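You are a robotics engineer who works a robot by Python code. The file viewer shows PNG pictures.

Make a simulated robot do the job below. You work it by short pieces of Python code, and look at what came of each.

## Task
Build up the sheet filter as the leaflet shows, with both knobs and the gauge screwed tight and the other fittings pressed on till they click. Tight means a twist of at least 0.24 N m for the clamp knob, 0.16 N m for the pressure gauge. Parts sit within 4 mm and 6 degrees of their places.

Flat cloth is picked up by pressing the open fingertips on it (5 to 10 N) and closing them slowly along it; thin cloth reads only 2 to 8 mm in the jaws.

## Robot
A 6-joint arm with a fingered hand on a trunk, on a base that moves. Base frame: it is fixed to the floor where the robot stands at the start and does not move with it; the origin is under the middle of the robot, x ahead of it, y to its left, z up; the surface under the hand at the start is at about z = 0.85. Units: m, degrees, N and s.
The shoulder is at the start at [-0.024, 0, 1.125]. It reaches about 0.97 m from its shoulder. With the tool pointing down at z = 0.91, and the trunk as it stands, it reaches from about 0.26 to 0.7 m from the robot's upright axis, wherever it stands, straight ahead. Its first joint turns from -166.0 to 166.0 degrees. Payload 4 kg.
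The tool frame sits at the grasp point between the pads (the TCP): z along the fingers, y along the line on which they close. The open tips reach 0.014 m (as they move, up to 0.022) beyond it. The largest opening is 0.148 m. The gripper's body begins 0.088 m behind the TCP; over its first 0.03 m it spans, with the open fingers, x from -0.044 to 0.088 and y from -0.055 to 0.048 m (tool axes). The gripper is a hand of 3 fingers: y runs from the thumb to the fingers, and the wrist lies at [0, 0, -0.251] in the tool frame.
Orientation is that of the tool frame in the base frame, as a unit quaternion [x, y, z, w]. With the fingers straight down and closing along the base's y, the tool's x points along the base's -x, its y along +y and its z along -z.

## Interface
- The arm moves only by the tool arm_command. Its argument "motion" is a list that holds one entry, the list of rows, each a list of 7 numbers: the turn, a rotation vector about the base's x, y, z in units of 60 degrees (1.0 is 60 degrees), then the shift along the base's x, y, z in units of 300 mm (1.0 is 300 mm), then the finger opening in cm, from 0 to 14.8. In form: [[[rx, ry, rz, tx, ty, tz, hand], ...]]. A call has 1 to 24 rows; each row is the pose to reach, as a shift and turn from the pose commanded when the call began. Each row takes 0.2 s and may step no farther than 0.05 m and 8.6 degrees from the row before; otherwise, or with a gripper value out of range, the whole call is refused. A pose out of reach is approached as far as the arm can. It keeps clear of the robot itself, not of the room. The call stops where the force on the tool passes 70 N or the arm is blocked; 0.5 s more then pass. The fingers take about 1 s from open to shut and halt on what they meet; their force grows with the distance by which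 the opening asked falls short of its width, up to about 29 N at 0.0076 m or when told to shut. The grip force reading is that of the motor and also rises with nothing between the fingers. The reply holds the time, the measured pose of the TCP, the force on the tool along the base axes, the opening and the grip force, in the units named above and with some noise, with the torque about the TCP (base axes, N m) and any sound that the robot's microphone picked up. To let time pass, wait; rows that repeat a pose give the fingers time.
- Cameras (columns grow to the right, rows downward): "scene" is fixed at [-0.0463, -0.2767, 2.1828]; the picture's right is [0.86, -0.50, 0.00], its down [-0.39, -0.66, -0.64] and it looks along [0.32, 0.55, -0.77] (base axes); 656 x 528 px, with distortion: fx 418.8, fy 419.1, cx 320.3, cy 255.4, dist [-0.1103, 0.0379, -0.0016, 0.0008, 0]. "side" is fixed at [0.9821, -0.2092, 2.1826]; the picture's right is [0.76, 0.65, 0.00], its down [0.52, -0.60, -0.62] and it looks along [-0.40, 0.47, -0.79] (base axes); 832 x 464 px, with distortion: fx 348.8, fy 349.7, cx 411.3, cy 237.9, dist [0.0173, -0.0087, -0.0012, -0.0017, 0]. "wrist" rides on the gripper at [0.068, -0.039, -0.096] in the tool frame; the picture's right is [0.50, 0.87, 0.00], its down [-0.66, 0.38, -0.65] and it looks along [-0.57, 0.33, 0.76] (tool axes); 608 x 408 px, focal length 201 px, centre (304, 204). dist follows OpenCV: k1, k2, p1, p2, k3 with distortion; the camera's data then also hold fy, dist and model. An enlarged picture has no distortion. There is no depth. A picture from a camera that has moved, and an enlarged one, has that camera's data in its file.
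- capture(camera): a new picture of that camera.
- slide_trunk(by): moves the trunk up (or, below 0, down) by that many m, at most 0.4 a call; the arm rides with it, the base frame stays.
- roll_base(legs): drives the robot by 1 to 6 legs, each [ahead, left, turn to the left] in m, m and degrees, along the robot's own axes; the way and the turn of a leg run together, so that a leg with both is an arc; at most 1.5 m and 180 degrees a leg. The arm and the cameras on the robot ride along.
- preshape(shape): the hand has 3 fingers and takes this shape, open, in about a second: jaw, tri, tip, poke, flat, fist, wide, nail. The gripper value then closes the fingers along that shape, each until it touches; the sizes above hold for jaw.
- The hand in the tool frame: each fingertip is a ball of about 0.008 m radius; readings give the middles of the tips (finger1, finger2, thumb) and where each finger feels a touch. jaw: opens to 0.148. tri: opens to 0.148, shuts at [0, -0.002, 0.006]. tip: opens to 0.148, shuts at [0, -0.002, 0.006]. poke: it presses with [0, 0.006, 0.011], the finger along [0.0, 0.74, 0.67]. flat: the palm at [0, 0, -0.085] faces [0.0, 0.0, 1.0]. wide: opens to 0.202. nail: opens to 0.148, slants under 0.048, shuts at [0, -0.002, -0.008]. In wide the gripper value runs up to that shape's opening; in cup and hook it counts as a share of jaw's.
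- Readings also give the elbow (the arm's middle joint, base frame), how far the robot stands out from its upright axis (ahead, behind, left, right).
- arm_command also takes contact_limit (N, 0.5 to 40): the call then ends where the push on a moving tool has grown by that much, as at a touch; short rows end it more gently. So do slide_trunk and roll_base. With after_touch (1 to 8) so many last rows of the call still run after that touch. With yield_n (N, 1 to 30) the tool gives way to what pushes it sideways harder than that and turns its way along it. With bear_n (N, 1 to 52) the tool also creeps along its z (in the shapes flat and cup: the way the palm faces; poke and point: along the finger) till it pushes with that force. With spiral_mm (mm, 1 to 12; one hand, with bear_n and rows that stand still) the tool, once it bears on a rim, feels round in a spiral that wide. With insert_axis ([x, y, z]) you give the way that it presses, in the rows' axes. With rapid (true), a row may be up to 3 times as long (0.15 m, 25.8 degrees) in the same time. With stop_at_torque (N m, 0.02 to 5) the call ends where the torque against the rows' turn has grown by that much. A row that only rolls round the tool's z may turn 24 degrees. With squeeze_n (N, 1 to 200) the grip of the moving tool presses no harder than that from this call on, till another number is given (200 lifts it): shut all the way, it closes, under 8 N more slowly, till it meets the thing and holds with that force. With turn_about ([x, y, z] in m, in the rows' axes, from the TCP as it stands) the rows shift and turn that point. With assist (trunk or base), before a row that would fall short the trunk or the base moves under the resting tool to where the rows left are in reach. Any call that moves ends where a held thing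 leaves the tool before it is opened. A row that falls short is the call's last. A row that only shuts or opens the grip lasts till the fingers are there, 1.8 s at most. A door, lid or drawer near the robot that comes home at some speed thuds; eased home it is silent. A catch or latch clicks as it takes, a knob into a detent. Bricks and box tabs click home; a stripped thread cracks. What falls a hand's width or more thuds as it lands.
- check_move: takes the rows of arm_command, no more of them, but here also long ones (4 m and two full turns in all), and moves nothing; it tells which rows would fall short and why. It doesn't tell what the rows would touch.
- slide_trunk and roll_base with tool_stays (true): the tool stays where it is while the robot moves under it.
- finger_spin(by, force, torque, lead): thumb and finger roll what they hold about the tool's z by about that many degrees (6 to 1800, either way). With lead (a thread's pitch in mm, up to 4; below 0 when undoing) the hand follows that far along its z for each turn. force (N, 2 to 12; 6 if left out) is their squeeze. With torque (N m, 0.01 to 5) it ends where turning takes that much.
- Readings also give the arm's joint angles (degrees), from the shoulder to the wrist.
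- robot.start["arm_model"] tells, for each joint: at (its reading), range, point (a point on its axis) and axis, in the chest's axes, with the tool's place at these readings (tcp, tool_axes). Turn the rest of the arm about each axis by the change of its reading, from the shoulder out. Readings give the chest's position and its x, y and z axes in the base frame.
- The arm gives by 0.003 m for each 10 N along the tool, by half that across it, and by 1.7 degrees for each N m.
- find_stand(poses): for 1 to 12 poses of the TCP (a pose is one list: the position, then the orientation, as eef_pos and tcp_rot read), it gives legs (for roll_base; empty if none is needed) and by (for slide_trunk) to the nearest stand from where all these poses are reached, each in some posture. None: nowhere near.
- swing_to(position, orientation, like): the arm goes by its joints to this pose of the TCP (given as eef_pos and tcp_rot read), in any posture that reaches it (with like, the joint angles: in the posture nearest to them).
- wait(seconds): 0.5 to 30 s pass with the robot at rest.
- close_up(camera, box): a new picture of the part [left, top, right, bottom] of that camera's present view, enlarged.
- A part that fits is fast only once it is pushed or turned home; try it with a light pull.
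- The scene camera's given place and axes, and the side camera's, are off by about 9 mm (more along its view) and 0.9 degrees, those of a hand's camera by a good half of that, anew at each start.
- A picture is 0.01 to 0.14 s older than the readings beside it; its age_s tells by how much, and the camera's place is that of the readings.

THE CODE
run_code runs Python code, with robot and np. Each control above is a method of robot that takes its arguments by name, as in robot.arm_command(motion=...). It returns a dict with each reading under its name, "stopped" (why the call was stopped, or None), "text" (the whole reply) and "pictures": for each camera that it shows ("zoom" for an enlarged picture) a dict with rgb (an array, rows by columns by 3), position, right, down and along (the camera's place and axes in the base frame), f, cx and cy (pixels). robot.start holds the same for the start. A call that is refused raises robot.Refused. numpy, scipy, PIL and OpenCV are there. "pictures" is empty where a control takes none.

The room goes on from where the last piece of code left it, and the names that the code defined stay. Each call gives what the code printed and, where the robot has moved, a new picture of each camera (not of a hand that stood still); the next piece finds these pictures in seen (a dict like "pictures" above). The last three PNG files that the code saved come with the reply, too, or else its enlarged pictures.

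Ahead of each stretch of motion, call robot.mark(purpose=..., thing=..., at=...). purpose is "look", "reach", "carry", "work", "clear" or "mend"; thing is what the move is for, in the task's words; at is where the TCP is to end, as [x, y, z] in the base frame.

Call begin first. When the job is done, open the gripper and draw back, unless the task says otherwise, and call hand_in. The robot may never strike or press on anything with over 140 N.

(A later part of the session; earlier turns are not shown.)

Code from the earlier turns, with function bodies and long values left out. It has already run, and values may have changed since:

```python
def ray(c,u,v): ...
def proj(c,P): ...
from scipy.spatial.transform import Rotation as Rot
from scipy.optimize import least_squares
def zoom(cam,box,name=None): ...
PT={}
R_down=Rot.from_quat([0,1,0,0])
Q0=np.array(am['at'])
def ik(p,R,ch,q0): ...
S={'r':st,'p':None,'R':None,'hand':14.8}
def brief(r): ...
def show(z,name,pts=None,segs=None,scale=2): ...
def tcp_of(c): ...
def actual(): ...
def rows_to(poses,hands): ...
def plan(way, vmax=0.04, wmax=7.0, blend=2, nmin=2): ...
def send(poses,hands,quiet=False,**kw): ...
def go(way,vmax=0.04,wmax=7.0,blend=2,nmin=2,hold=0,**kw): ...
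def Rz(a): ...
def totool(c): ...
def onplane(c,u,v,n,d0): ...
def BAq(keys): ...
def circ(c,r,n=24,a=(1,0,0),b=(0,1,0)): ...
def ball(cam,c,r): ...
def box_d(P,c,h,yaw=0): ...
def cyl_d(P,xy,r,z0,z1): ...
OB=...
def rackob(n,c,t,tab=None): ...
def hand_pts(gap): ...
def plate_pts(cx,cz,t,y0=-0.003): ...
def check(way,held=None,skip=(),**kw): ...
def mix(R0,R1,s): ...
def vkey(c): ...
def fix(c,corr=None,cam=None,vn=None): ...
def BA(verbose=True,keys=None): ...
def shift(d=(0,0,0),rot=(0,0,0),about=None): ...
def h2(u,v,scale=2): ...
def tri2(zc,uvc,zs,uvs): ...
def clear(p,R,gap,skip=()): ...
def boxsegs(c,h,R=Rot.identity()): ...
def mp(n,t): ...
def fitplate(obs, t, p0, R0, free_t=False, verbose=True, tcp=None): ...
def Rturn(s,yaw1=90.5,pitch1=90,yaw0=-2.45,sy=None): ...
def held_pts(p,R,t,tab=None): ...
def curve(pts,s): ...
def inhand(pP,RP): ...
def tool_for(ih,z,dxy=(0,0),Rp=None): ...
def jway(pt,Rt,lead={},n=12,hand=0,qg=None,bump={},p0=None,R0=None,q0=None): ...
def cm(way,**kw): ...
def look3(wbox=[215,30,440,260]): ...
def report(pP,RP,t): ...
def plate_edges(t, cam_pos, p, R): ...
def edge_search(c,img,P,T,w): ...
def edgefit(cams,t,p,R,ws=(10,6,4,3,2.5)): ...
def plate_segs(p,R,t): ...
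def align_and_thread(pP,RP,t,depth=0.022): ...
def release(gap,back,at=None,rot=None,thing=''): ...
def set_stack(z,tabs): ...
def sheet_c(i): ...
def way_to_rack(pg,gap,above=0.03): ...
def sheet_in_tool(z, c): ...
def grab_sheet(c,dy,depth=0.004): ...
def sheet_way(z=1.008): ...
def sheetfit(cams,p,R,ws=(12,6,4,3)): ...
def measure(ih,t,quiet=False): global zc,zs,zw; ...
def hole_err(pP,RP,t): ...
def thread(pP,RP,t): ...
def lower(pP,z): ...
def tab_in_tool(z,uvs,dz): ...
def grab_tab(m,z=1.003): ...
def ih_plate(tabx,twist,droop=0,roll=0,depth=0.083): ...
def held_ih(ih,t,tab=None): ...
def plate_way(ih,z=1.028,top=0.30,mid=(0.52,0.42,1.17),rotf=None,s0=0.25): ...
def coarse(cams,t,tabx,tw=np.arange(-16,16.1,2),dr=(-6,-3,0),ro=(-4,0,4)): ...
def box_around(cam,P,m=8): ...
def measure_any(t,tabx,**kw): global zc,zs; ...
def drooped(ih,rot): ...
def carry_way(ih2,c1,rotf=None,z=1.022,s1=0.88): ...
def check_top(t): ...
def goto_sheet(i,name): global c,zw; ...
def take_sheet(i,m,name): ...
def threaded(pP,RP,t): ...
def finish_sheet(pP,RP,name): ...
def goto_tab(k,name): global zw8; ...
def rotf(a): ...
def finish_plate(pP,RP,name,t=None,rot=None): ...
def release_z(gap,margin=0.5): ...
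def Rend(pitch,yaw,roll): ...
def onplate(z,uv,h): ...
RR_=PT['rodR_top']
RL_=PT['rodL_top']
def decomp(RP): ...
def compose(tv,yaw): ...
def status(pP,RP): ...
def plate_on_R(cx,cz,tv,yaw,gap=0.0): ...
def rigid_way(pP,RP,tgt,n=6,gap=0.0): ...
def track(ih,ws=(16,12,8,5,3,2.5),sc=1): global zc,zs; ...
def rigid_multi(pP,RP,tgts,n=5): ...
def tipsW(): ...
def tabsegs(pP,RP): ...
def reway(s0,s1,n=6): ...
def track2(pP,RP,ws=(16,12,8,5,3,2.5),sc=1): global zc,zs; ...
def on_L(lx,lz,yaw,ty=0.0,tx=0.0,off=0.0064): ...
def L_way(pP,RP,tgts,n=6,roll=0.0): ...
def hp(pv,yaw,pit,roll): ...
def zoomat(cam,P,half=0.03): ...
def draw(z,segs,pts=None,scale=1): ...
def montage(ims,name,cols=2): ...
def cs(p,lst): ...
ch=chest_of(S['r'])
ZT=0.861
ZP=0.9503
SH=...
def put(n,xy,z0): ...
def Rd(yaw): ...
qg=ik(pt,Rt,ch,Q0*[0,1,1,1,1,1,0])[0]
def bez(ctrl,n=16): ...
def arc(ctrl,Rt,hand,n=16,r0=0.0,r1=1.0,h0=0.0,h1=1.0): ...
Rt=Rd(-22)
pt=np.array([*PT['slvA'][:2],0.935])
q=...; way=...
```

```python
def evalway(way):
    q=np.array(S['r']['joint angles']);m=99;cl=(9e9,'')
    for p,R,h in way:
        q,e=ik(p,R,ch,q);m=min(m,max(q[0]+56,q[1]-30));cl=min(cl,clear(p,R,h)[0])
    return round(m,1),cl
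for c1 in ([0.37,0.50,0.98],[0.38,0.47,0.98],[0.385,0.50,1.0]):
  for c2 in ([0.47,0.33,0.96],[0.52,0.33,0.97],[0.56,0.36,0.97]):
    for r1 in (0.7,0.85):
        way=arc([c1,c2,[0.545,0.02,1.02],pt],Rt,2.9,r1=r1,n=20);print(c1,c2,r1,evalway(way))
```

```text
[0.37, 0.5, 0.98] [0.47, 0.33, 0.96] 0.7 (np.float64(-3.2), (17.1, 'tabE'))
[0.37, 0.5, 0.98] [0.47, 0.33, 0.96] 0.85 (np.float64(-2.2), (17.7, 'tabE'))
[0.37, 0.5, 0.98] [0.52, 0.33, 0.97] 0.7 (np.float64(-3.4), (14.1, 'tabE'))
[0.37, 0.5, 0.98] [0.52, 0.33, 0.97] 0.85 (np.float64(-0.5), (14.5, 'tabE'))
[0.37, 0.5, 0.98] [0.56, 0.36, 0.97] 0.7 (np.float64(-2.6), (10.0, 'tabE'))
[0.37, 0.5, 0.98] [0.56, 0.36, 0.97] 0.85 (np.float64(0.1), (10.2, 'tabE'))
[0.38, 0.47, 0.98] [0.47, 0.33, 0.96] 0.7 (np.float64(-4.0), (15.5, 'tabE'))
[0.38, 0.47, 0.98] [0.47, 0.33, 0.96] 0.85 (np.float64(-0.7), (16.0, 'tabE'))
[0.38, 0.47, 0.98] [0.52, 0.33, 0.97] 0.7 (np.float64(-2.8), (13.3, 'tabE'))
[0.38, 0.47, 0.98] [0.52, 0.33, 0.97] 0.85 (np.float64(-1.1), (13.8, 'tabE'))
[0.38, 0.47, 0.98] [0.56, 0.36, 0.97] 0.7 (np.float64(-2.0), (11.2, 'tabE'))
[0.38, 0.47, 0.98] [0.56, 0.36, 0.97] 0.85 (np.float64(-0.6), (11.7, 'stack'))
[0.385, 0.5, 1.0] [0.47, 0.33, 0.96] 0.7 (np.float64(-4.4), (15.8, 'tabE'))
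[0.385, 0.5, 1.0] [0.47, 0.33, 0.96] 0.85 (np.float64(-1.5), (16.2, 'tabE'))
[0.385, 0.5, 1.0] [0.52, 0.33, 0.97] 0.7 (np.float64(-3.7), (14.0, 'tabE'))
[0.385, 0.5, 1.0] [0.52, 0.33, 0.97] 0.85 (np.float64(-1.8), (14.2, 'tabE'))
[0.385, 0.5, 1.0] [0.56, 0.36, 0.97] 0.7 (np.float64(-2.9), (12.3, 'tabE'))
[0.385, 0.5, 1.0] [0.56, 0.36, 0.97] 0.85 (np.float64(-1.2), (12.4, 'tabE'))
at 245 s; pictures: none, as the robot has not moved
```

```python
way=arc([[0.37,0.5,0.98],[0.52,0.33,0.97],[0.545,0.02,1.02],pt],Rt,2.9,r1=0.85,n=20)
check(way,vmax=0.045,wmax=7.8)
if cm(way,vmax=0.045,wmax=7.8):
    robot.mark(purpose='reach',thing='sleeve',at=[float(PT['slvA'][0]),float(PT['slvA'][1]),0.889])
    r=go(way,vmax=0.045,wmax=7.8)
    zw=zoom('wrist',[200,90,440,251])
    show(zw,'a.png',{k:PT[k] for k in SH},cs(PT['slvA'],[(0.8914,0.02),(0.861,0.02)]),2)
```

```text
rows 22 ikerr 0.0 qend [ 22.  30.   0.  98.   4.  45. -93.] max dq [ 8.  4.  0.  6. 18.  7. 18.] min|q6| 26.0
   [(('hand', 'tabE'), np.float64(13.2), 3), (('hand', 'stack'), np.float64(18.2), 6), (('hand', 'tabB'), np.float64(27.0), 0), (('hand', 'tabR'), np.float64(29.2), 0), (('hand', 'slvA'), np.float64(31.6), 21), (('hand', 'rack'), np.float64(38.0), 21)]
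every row is in reach
t: 250.1 | eef_pos: [0.5375, -0.0179, 0.936] | tcp_rot: [0.188, 0.982, 0.001, 0.0] | wrist_force: [0.0, 0.5, 0.6] | torque: [0.0, -0.01, 0.0] | finger_gap: 0.0282 | gripper_force: 0.0 | fingertips: [[0.0187, 0.0109, 0.0067], [-0.0193, 0.0114, 0.0056], [-0.0006, -0.022, 0.0061]] | joint angles: [22.6, 29.8, 0.0, 98.0, 4.4, 45.3, -93.9] | joints allow a turn about the tool's z of: [260.0, -80.0] | robot x, y, heading: [0.071, 0.1769, 0.1]
  actual [ 0.5382 -0.0189  0.9349] err mm [-0.3 -0.5 -0.1] deg [ 0.13 -0.11  0.42] stopped: None
at 250 s; pictures: scene, wrist, side, a.png
```

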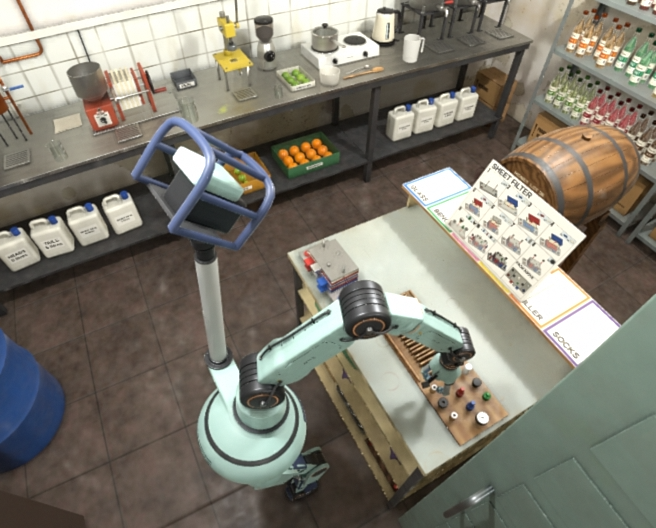

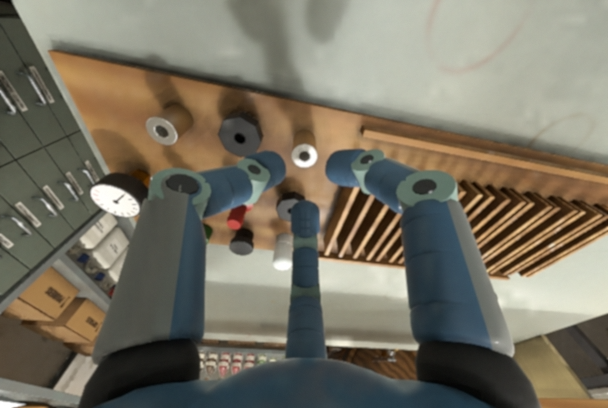

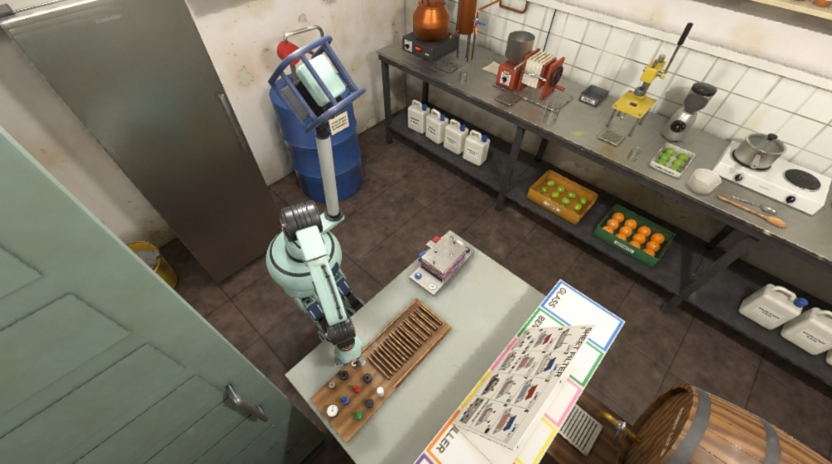

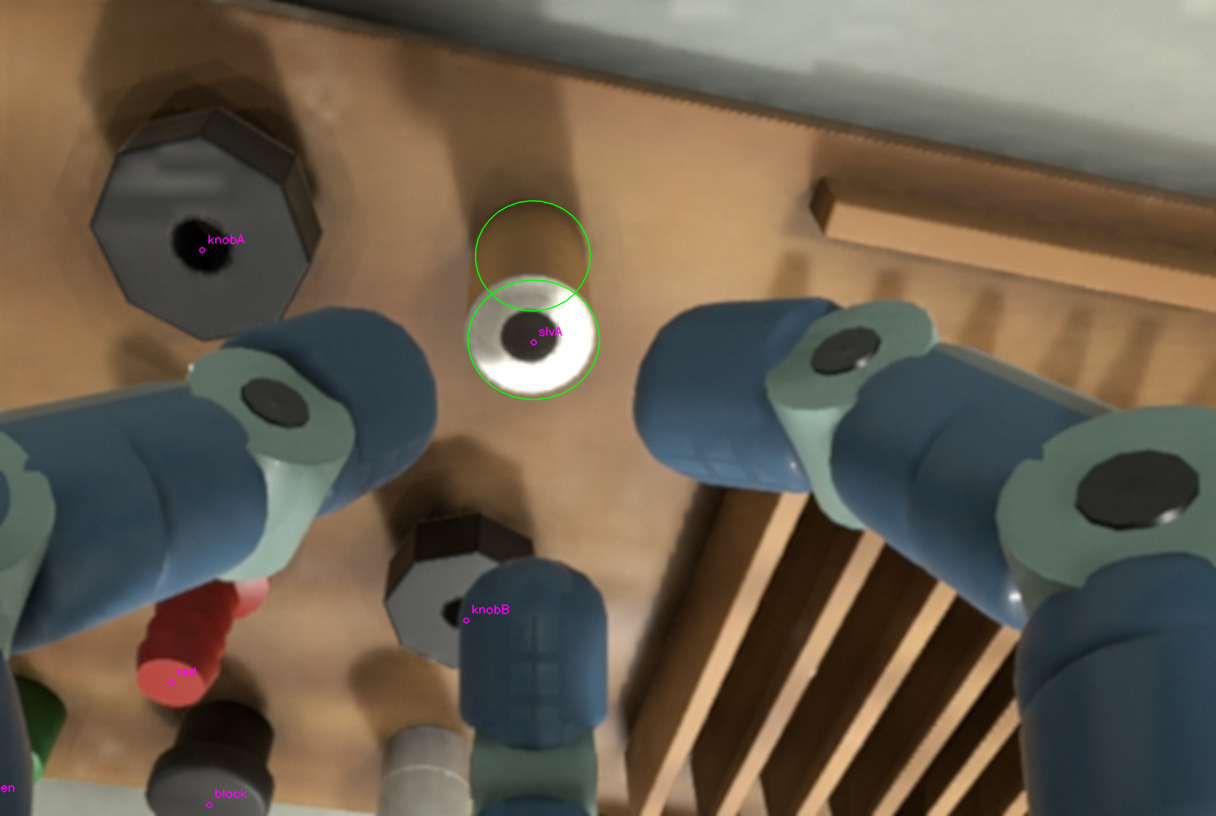

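```python
def avgpose(n=12):
    L=[actual() for _ in range(n)]
    return np.mean([l[0] for l in L],0),Rot.concatenate([l[1] for l in L]).mean(),np.std([l[0] for l in L],0)
t0=S['r']['t']
pa,Ra,sd=avgpose();print(pa,(pa-S['p'])*1e3,np.degrees((Ra*S['R'].inv()).as_rotvec()),sd*1e3)
z1=zoom('wrist',[70,90,270,224]);z2=zoom('wrist',[190,170,340,271])
show(z1,'a.png',{k:PT[k] for k in SH},None,2);show(z2,'b.png',{k:PT[k] for k in SH},None,2)
```

```text
[ 0.5382 -0.0189  0.9349] [-0.2603 -0.5148 -0.1258] [ 0.1308 -0.1095  0.4227] [0. 0. 0.]
at 250 s; pictures: a.png, b.png
```

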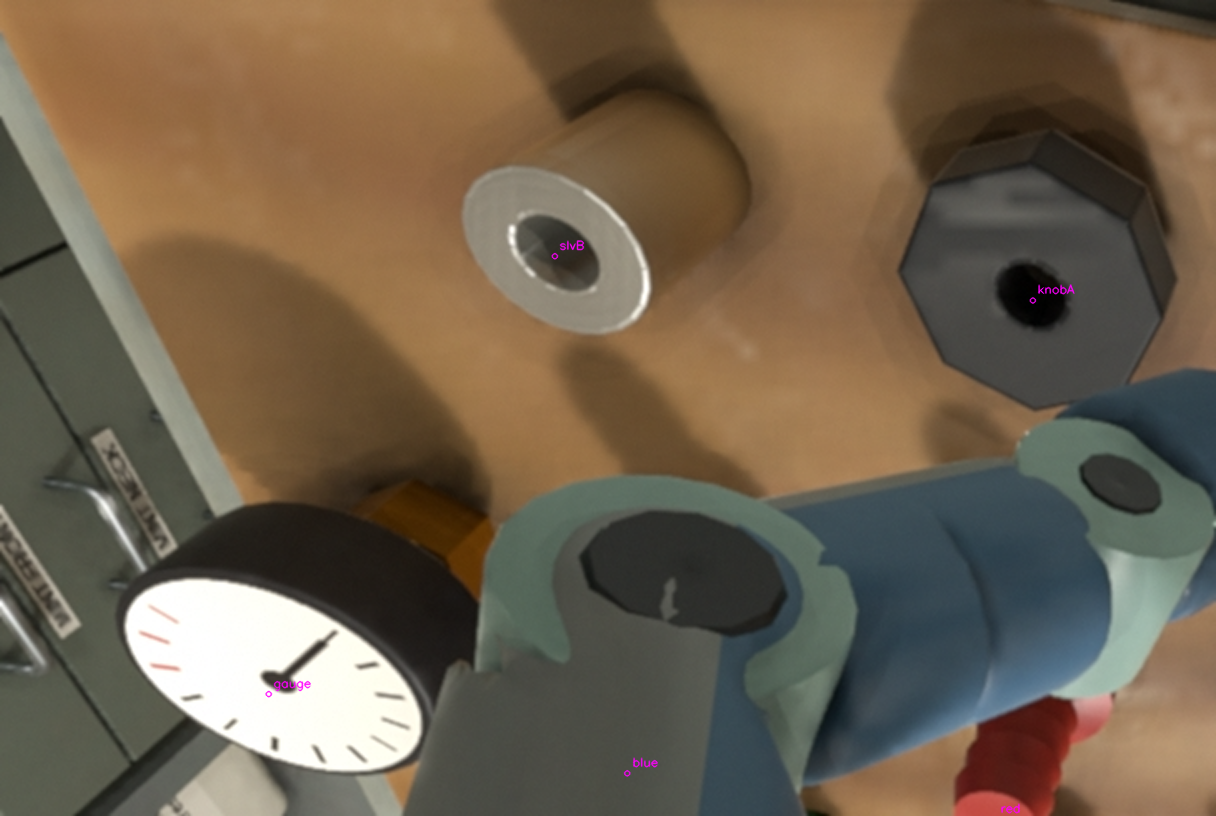

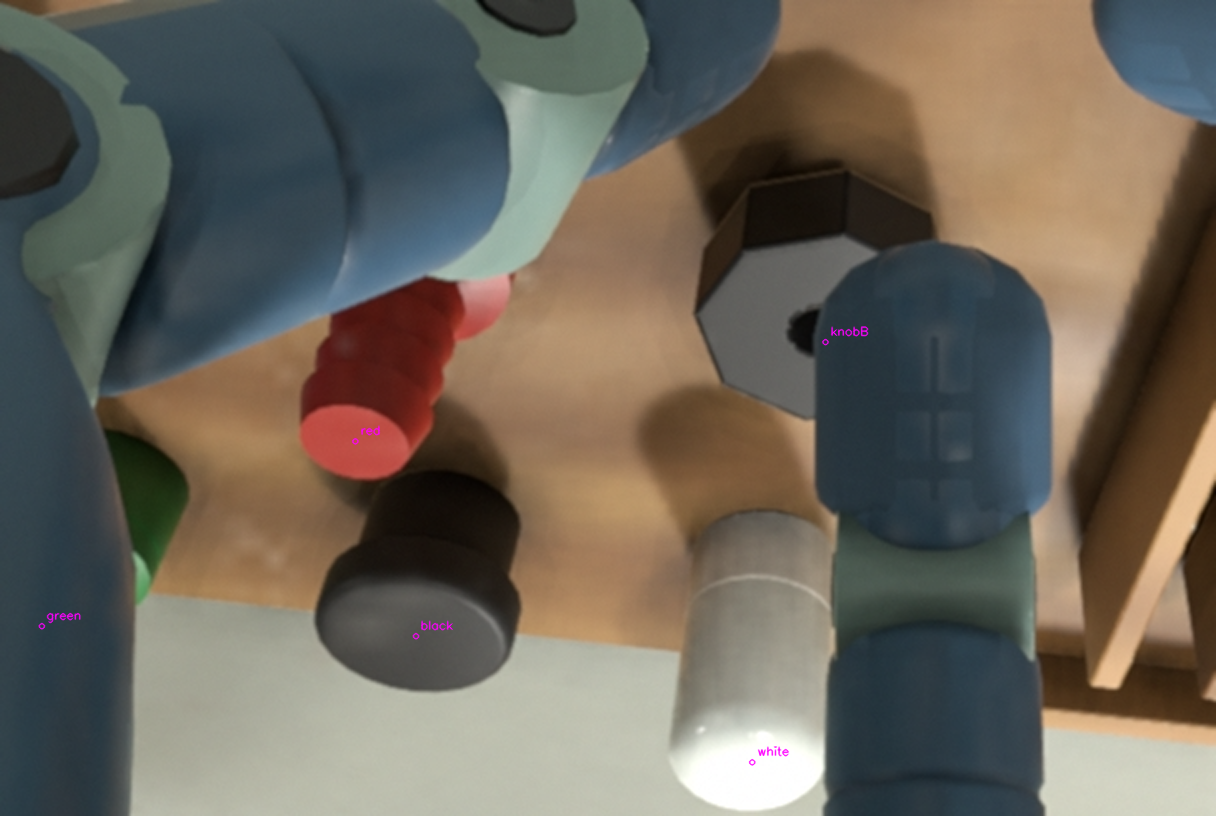

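```python
def held_cyl(lst):
    P=[];rr=[]
    for r,z0,z1 in lst:
        for z in np.linspace(z0,z1,4):
            for a in np.radians(np.arange(0,360,30)): P.append([r*np.cos(a),r*np.sin(a),z]);rr.append(0)
            P.append([0,0,z]);rr.append(0)
    return np.array(P),np.array(rr,float)
def grip(p,R=None,gap=None,**kw):
    R=S['R'] if R is None else R;gap=S['hand'] if gap is None else gap
    poses,hs=plan([(np.array(p),R,gap)],vmax=0.016,wmax=5)
    poses+=[poses[-1]]*2;hs+=[gap,0]
    return send(poses,hs,**kw)
pg=np.array([*PT['slvA'][:2],0.889])
S['hand']=2.82
r=grip(pg,gap=2.82)
print(r['finger_gap'],r['fingertips'])
if 0.014<r['finger_gap']<0.023:
    del OB['slvA']
    ph=np.array([*RL_[:2],0.9915+0.028+0.006])
    way=[(pg+[0,0,0.02],S['R'],0)]
    way+=[(p,mix(S['R'],Rd(0),(i+1)/16),0) for i,p in enumerate(bez([pg+[0,0,0.02],pg+[0,0.0,0.14],[0.52,0.30,1.07],ph+[0,-0.03,0.045],ph],16))]
    check(way,held=held_cyl([(0.01,-0.002,0.028)]),vmax=0.045)
    robot.mark(purpose='carry',thing='sleeve',at=[float(RL_[0]),float(RL_[1]),0.9783])
    r=go(way,vmax=0.045,hold=1)
    zw=zoom('wrist',[244,110,364,191]);zc=zoomat('scene',RL_+[0,0,0.015],0.045);zs=zoomat('side',RL_+[0,0,0.015],0.045)
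    sg=cs(S['p'],[(S['p'][2]+0.0024,0.02),(S['p'][2]+0.0024,0.009),(S['p'][2]-0.028,0.02)])+cs(RL_,[(0.9915,0.008)])
    show(zw,'a.png',None,sg,2);show(zc,'b.png',None,sg,2);show(zs,'c.png',None,sg,2)
```

```text
t: 252.8 | eef_pos: [0.5388, -0.0168, 0.8889] | tcp_rot: [0.188, 0.982, 0.0, 0.001] | wrist_force: [0.4, 0.0, 0.1] | mean force: [0.11, -0.19, 0.14] | torque: [-0.03, 0.03, 0.02] | finger_gap: 0.0152 | gripper_force: 19.9 | fingertips: [[0.0116, 0.0071, 0.0052], [-0.0112, 0.0084, 0.0051], [-0.0001, -0.0163, 0.0047]] | touch: [[0.0067, 0.0022, 0.0057], [-0.0086, 0.0034, 0.0053], [0.0002, -0.0111, 0.0045]] | joint angles: [22.1, 34.3, 0.0, 98.8, 4.6, 39.8, -93.9] | joints allow a turn about the tool's z of: [260.0, -80.0] | robot x, y, heading: [0.071, 0.1769, 0.1]
  actual [ 0.5378 -0.0174  0.8893] err mm [-0.7  0.9  0.3] deg [ 0.05 -0.05  0.39] stopped: None
0.0152 [[0.0116, 0.0071, 0.0052], [-0.0112, 0.0084, 0.0051], [-0.0001, -0.0163, 0.0047]]
rows 18 ikerr 0.0 qend [-46.  42.   0.  61.  -6.  71. -42.] max dq [6. 5. 0. 7. 1. 3. 5.] min|q6| 42.0
   [(('held', 'rodL'), np.float64(5.5), 17), (('held', 'tray'), np.float64(7.1), 0), (('held', 'table'), np.float64(14.1), 0), (('hand', 'knobA'), np.float64(16.7), 0), (('hand', 'rack'), np.float64(16.9), 0), (('hand', 'rodL'), np.float64(19.8), 17)]
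t: 257.0 | eef_pos: [0.5044, 0.6293, 1.0245] | tcp_rot: [-0.002, 1.0, 0.0, 0.0] | wrist_force: [-0.1, 0.5, -0.8] | torque: [0.01, -0.03, -0.01] | finger_gap: 0.0158 | gripper_force: 28.1 | fingertips: [[0.0101, 0.0059, 0.0041], [-0.0115, 0.0057, 0.0052], [-0.0001, -0.0163, 0.0047]] | touch: [[0.0066, 0.0016, 0.0051], [-0.0077, 0.0029, 0.0048], [0.0001, -0.0127, 0.005]] | joint angles: [-46.2, 42.1, 0.0, 61.3, -5.8, 71.4, -42.4] | joints allow a turn about the tool's z of: [210.0, -130.0] | robot x, y, heading: [0.071, 0.1769, 0.1]
  actual [0.5043 0.6284 1.0247] err mm [ 0.1 -0.5 -0.8] deg [-0.02  0.04  0.21] stopped: None
at 257 s; pictures: scene, wrist, side, a.png, b.png, c.png
```

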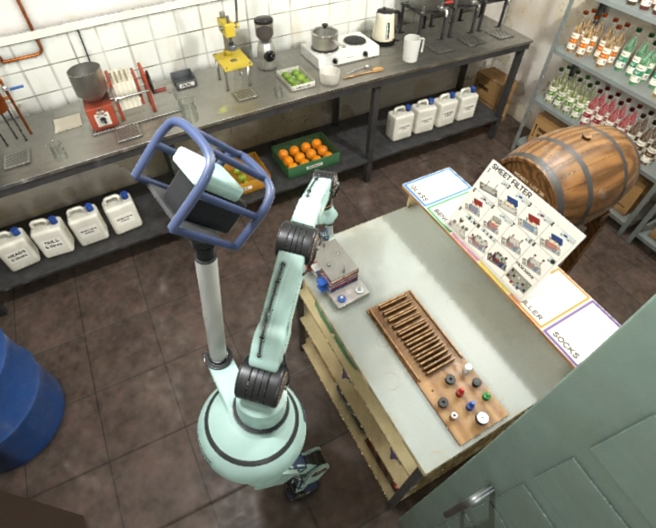

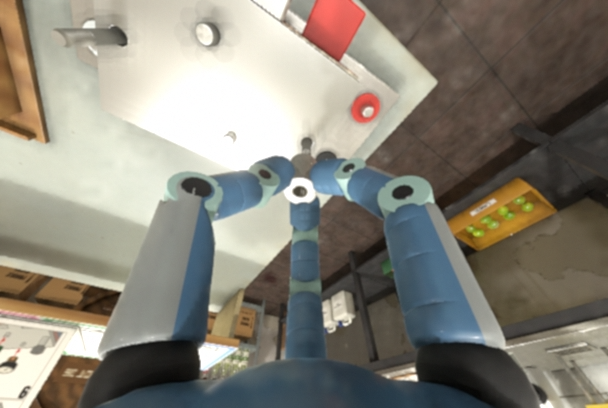

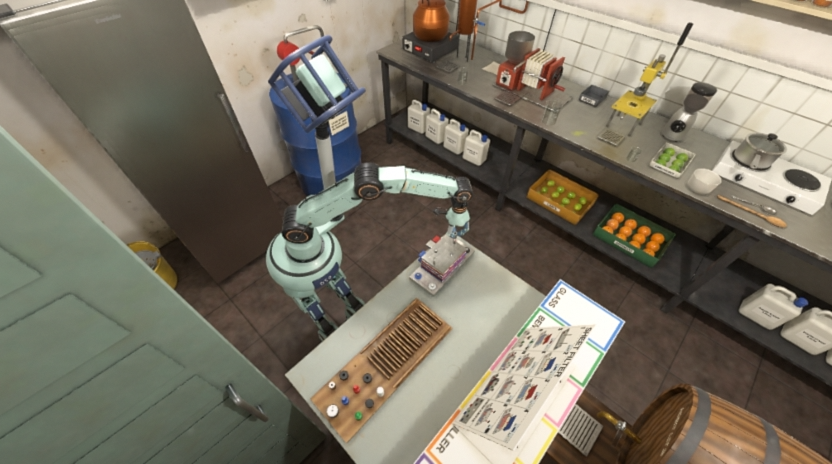

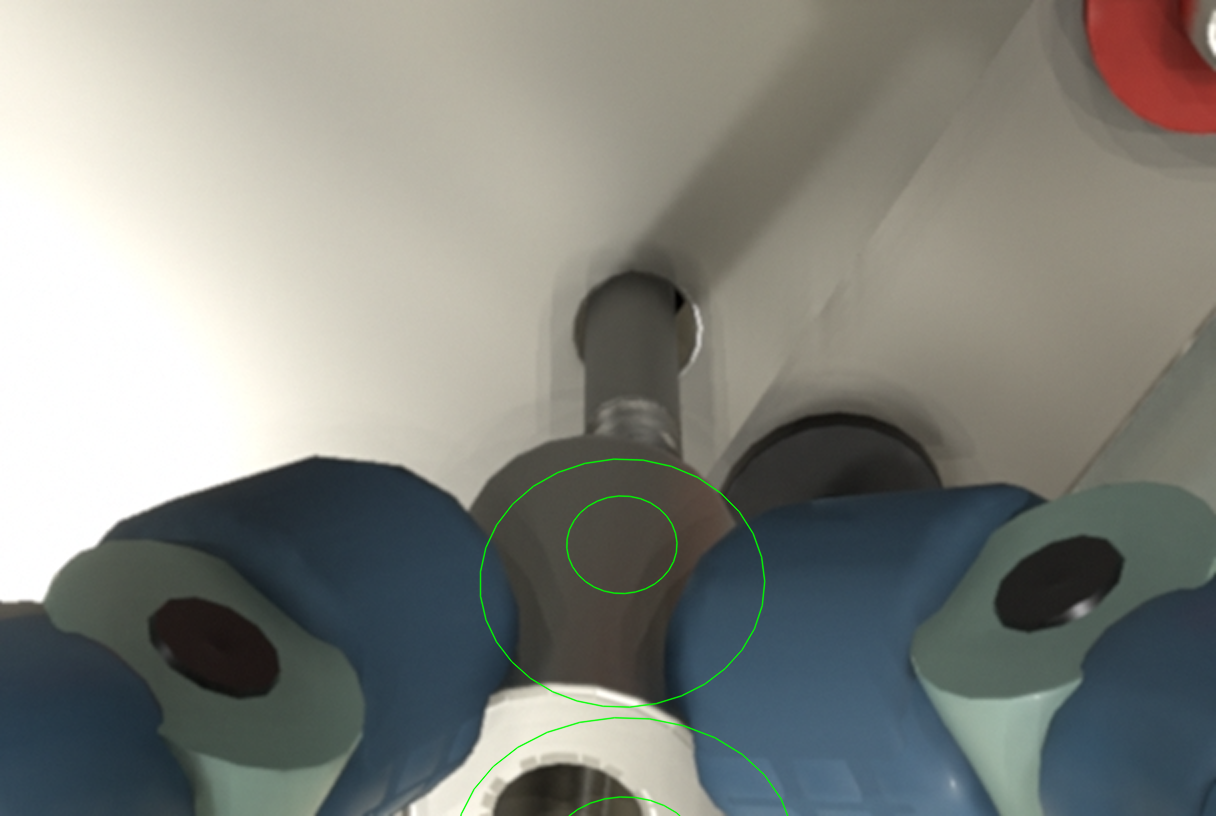

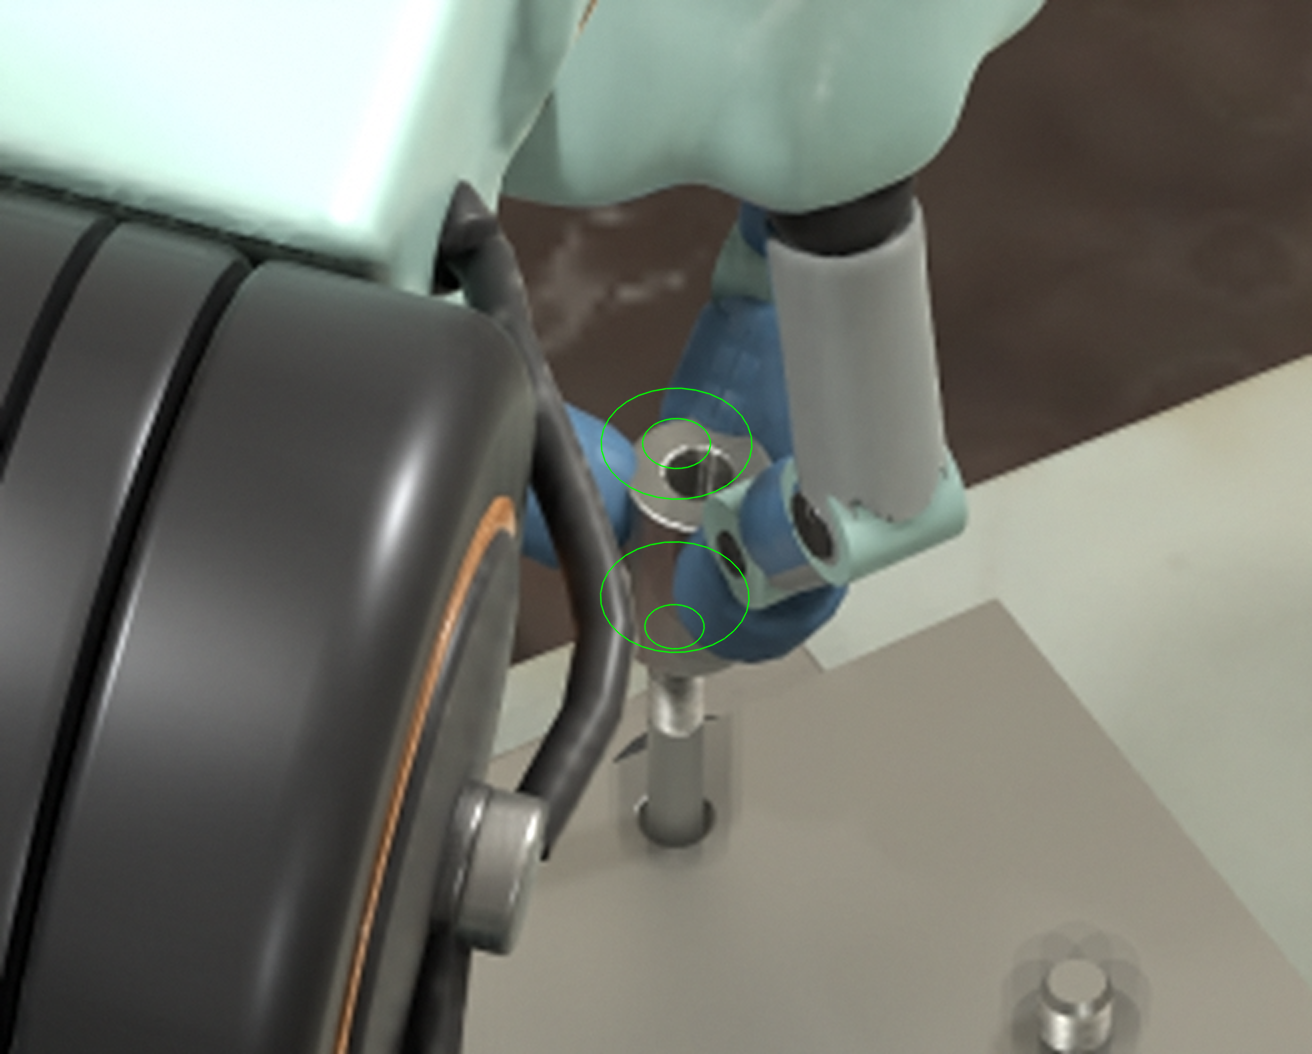

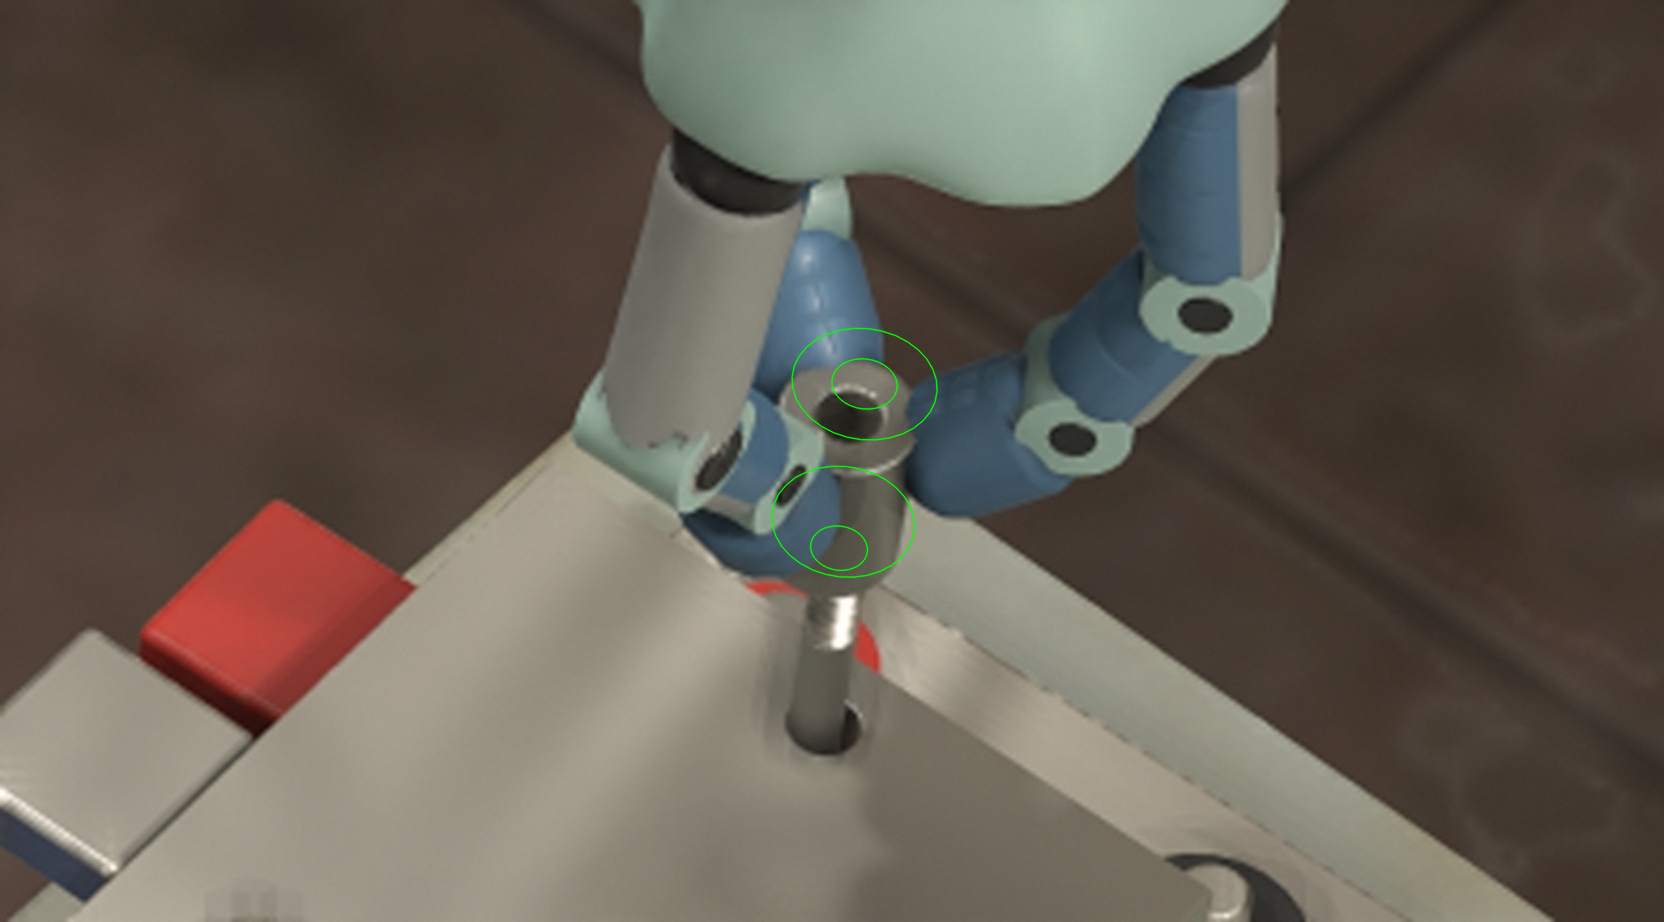

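```python
zw=zoom('wrist',[244,130,364,211]);show(zw,'a.png',None,None,2)
print(tri2(zc,(697,472),zs,(849,415)),S['p'])
```

```text
(array([0.5051, 0.6247, 1.0256]), [np.float64(6.903830684414323e-05), np.float64(6.903830684415592e-05)]) [0.5042 0.6289 1.0255]
at 257 s; pictures: a.png
```

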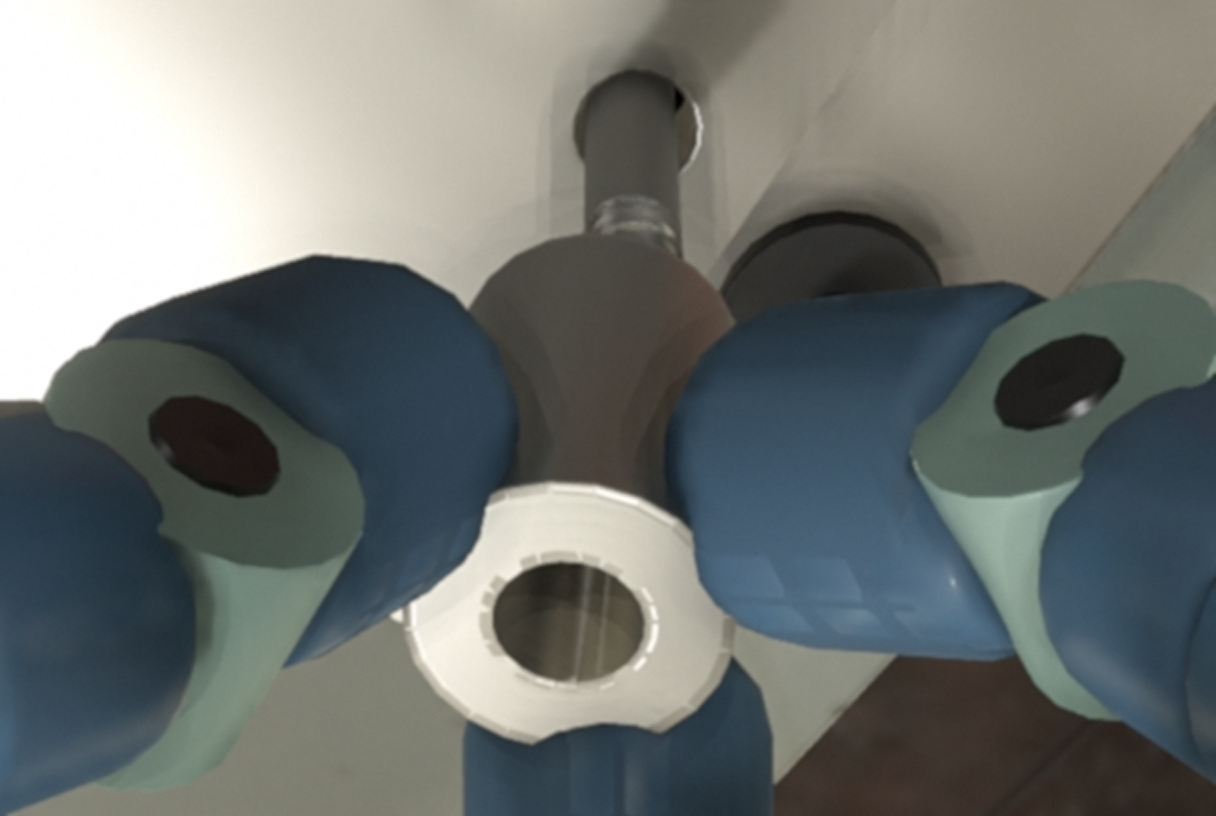

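```python
def basis(n):
    a=np.cross(n,[0,1,0]);a/=np.linalg.norm(a);return a,np.cross(n,a)
def fitpart(obs,p0,fixed=(),n0=(0,0),free=None):
    # part: top centre p, axis n (up). obs: (zoom,kind,depth,radius,pts at scale 2); fixed: (zoom,kind,centre,radius,pts) of upright things
    def res(c,kind,ctr,n,rad,pts,sl):
        cf=fix(c)
        if c['cam']=='wrist': cf['position']=cf['position']+sl
        uv=np.array([h2(*q) for q in pts]);d=np.linalg.norm(ctr-cf['position']);mm=d/cf['f']*1e3
        if kind=='pt': return ((proj(cf,ctr)-uv)*mm).ravel()
        if kind=='circ':
            a,b=basis(n);C=proj(cf,circ(ctr,rad,360,a,b));c0=proj(cf,ctr)[0];out=[]
            for q in uv:
                k=np.argmin(np.linalg.norm(C[:-1]-q,axis=1));t=C[k+1]-C[k-1 if k else -2];nv=np.array([t[1],-t[0]])/np.linalg.norm(t)
                if nv@(C[k]-c0)<0: nv=-nv
                out.append((q-C[k])@nv*mm)
            return np.array(out)
        out=[]
        for q in uv:
            o,dr=ray(cf,*q);w=np.cross(dr,n);out.append((abs((ctr-o)@w)/np.linalg.norm(w)-rad)*1e3)
        return np.array(out)
    def f(x,raw=False):
        p=p0+x[:3];n=np.array([x[3],x[4],1]);n/=np.linalg.norm(n);out=[]
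        for c,kind,dep,rad,pts in obs: out.append(res(c,kind,p-n*dep,n,rad,pts,x[5:8])/(0.15 if c['cam']=='wrist' else 0.25)/np.sqrt(max(1,len(pts)/3)))
        for c,kind,ctr,rad,pts in fixed: out.append(res(c,kind,np.array(ctr),np.array([0,0,1.]),rad,pts,x[5:8])/0.2/np.sqrt(max(1,len(pts)/3)))
        if raw: return out
        out.append(x[5:8]/1e-3);out.append(x[3:5]/0.15);return np.concatenate(out)
    s=least_squares(f,np.r_[0,0,0,n0,0,0,0.],x_scale=[1e-3]*3+[0.03]*2+[1e-3]*3,loss='soft_l1',f_scale=2,diff_step=None);x=s.x
    sd=np.sqrt(np.diag(np.linalg.pinv(s.jac.T@s.jac)))
    p=p0+x[:3];n=np.array([x[3],x[4],1]);n/=np.linalg.norm(n)
    print('top',p,'lean deg (toward x,y)',np.degrees(n[:2]).round(1),'slack',(x[5:8]*1e3).round(1),'sd',(sd[:3]*1e3).round(2),np.degrees(sd[3:5]).round(1))
    print('  res',[round(float(np.abs(o).max()),1) for o in f(x,True)])
    return p,n,x[5:8]
obs=[(zw,'circ',0,0.010,[(500,492),(552,483),(600,487),(640,497),(685,522),(404,620),(415,660),(440,695),(470,720),(700,708),(725,675),(735,630)]),
     (zw,'pt',0.0003,0,[(568,621)]),
     (zw,'circ',0.030,0.010,[(472,303),(490,277),(520,254),(560,239),(605,234),(650,245),(690,267),(720,295),(735,318)]),
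     (zc,'pt',0.0003,0,[(697,472)]),(zs,'pt',0.0003,0,[(849,415)]),
     (zc,'circ',0.030,0.010,[(640,655),(660,668),(690,675),(715,671),(735,662)]),
     (zs,'circ',0.030,0.010,[(785,578),(805,592),(830,597),(860,593),(880,580)]),(zs,'sil',0.015,0.010,[(905,480),(897,545)])]
fx=[(zw,'sil',[*RL_[:2],0.96],0.004,[(586,130),(584,200),(677,130),(680,200)])]
p,n,sl=fitpart(obs,np.array([0.5051,0.6247,1.0256]),fx)
print('bottom',p-n*0.03,RL_)
def pcs(p,n,lst): 
    a,b=basis(n);return [circ(p-n*d,r,32,a,b) for d,r in lst]
sg=pcs(p,n,[(0,0.01),(0,0.0045),(0.03,0.01),(0.03,0.0045)])+cs(RL_,[(0.9915,0.008),(ZP,0.008)])
show(zw,'a.png',None,[s_-sl for s_ in sg],1);show(zc,'b.png',None,sg,1);show(zs,'c.png',None,sg,1)
```

```text
top [0.5049 0.6243 1.0264] lean deg (toward x,y) [ 1.7 -2.9] slack [-0.2 -1.3  0.5] sd [0.15 0.16 0.22] [0.3 0.3]
  res [0.5, 0.4, 0.6, 0.4, 1.1, 2.1, 1.6, 2.7, 0.6]
bottom [0.504  0.6258 0.9965] [0.5042 0.6289 0.9915]
at 257 s; pictures: a.png, b.png, c.png
```

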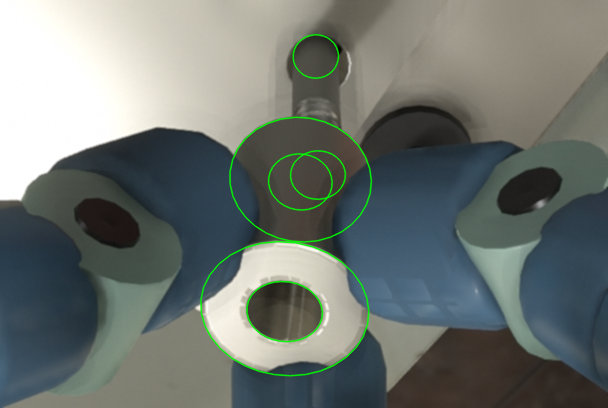

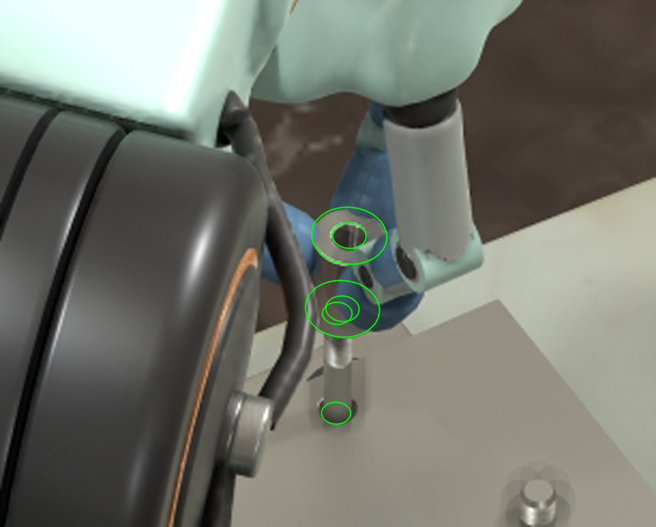

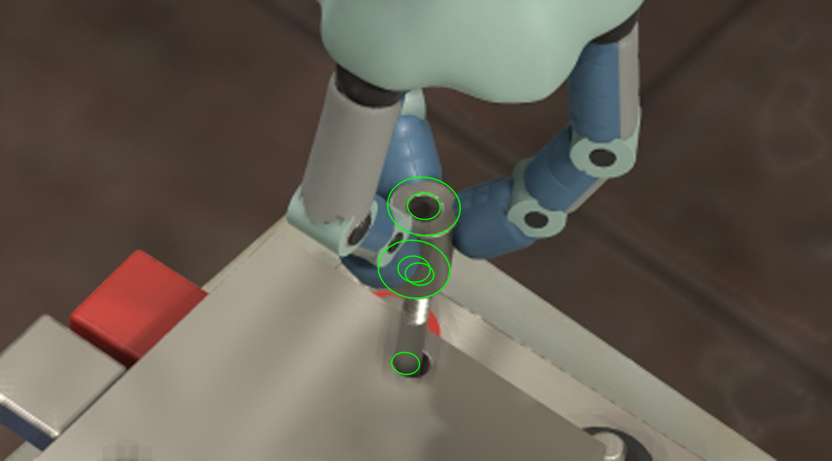

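```python
def zi(cam,P,hpx):
    c=fix(dict(seen[cam],cam=cam));uv=proj(c,P)[0];H,W=seen[cam]['rgb'].shape[:2];hx=hpx*W/H
    return zoom(cam,[int(round(uv[0]-hx)),int(round(uv[1]-hpx)),int(round(uv[0]+hx)),int(round(uv[1]+hpx))])
zc5=zoom('scene',[300,235,375,305]);zs5=zoom('side',[412,228,482,290])
sg2=cs(RL_,[(0.9915,0.008),(ZP,0.008)])+cs(RR_,[(0.9915,0.008),(ZP,0.008)])
show(zc5,'b.png',None,sg2,2);show(zs5,'c.png',None,sg2,2)
for z in (zc,zs,zc5,zs5): print(z['f'],z['cx'],z['cy'],z['along'],z['position'])
```

```text
5877.8 290.0 536.3 [ 0.3227  0.5543 -0.7672] [-0.0463 -0.2767  2.1828]
5408.0 -254.2 282.8 [-0.4026  0.465  -0.7885] [ 0.9821 -0.2092  2.1826]
3146.1 198.1 153.5 [ 0.3227  0.5543 -0.7672] [-0.0463 -0.2767  2.1828]
2595.8 150.1 73.7 [-0.4026  0.465  -0.7885] [ 0.9821 -0.2092  2.1826]
at 257 s; pictures: b.png, c.png
```

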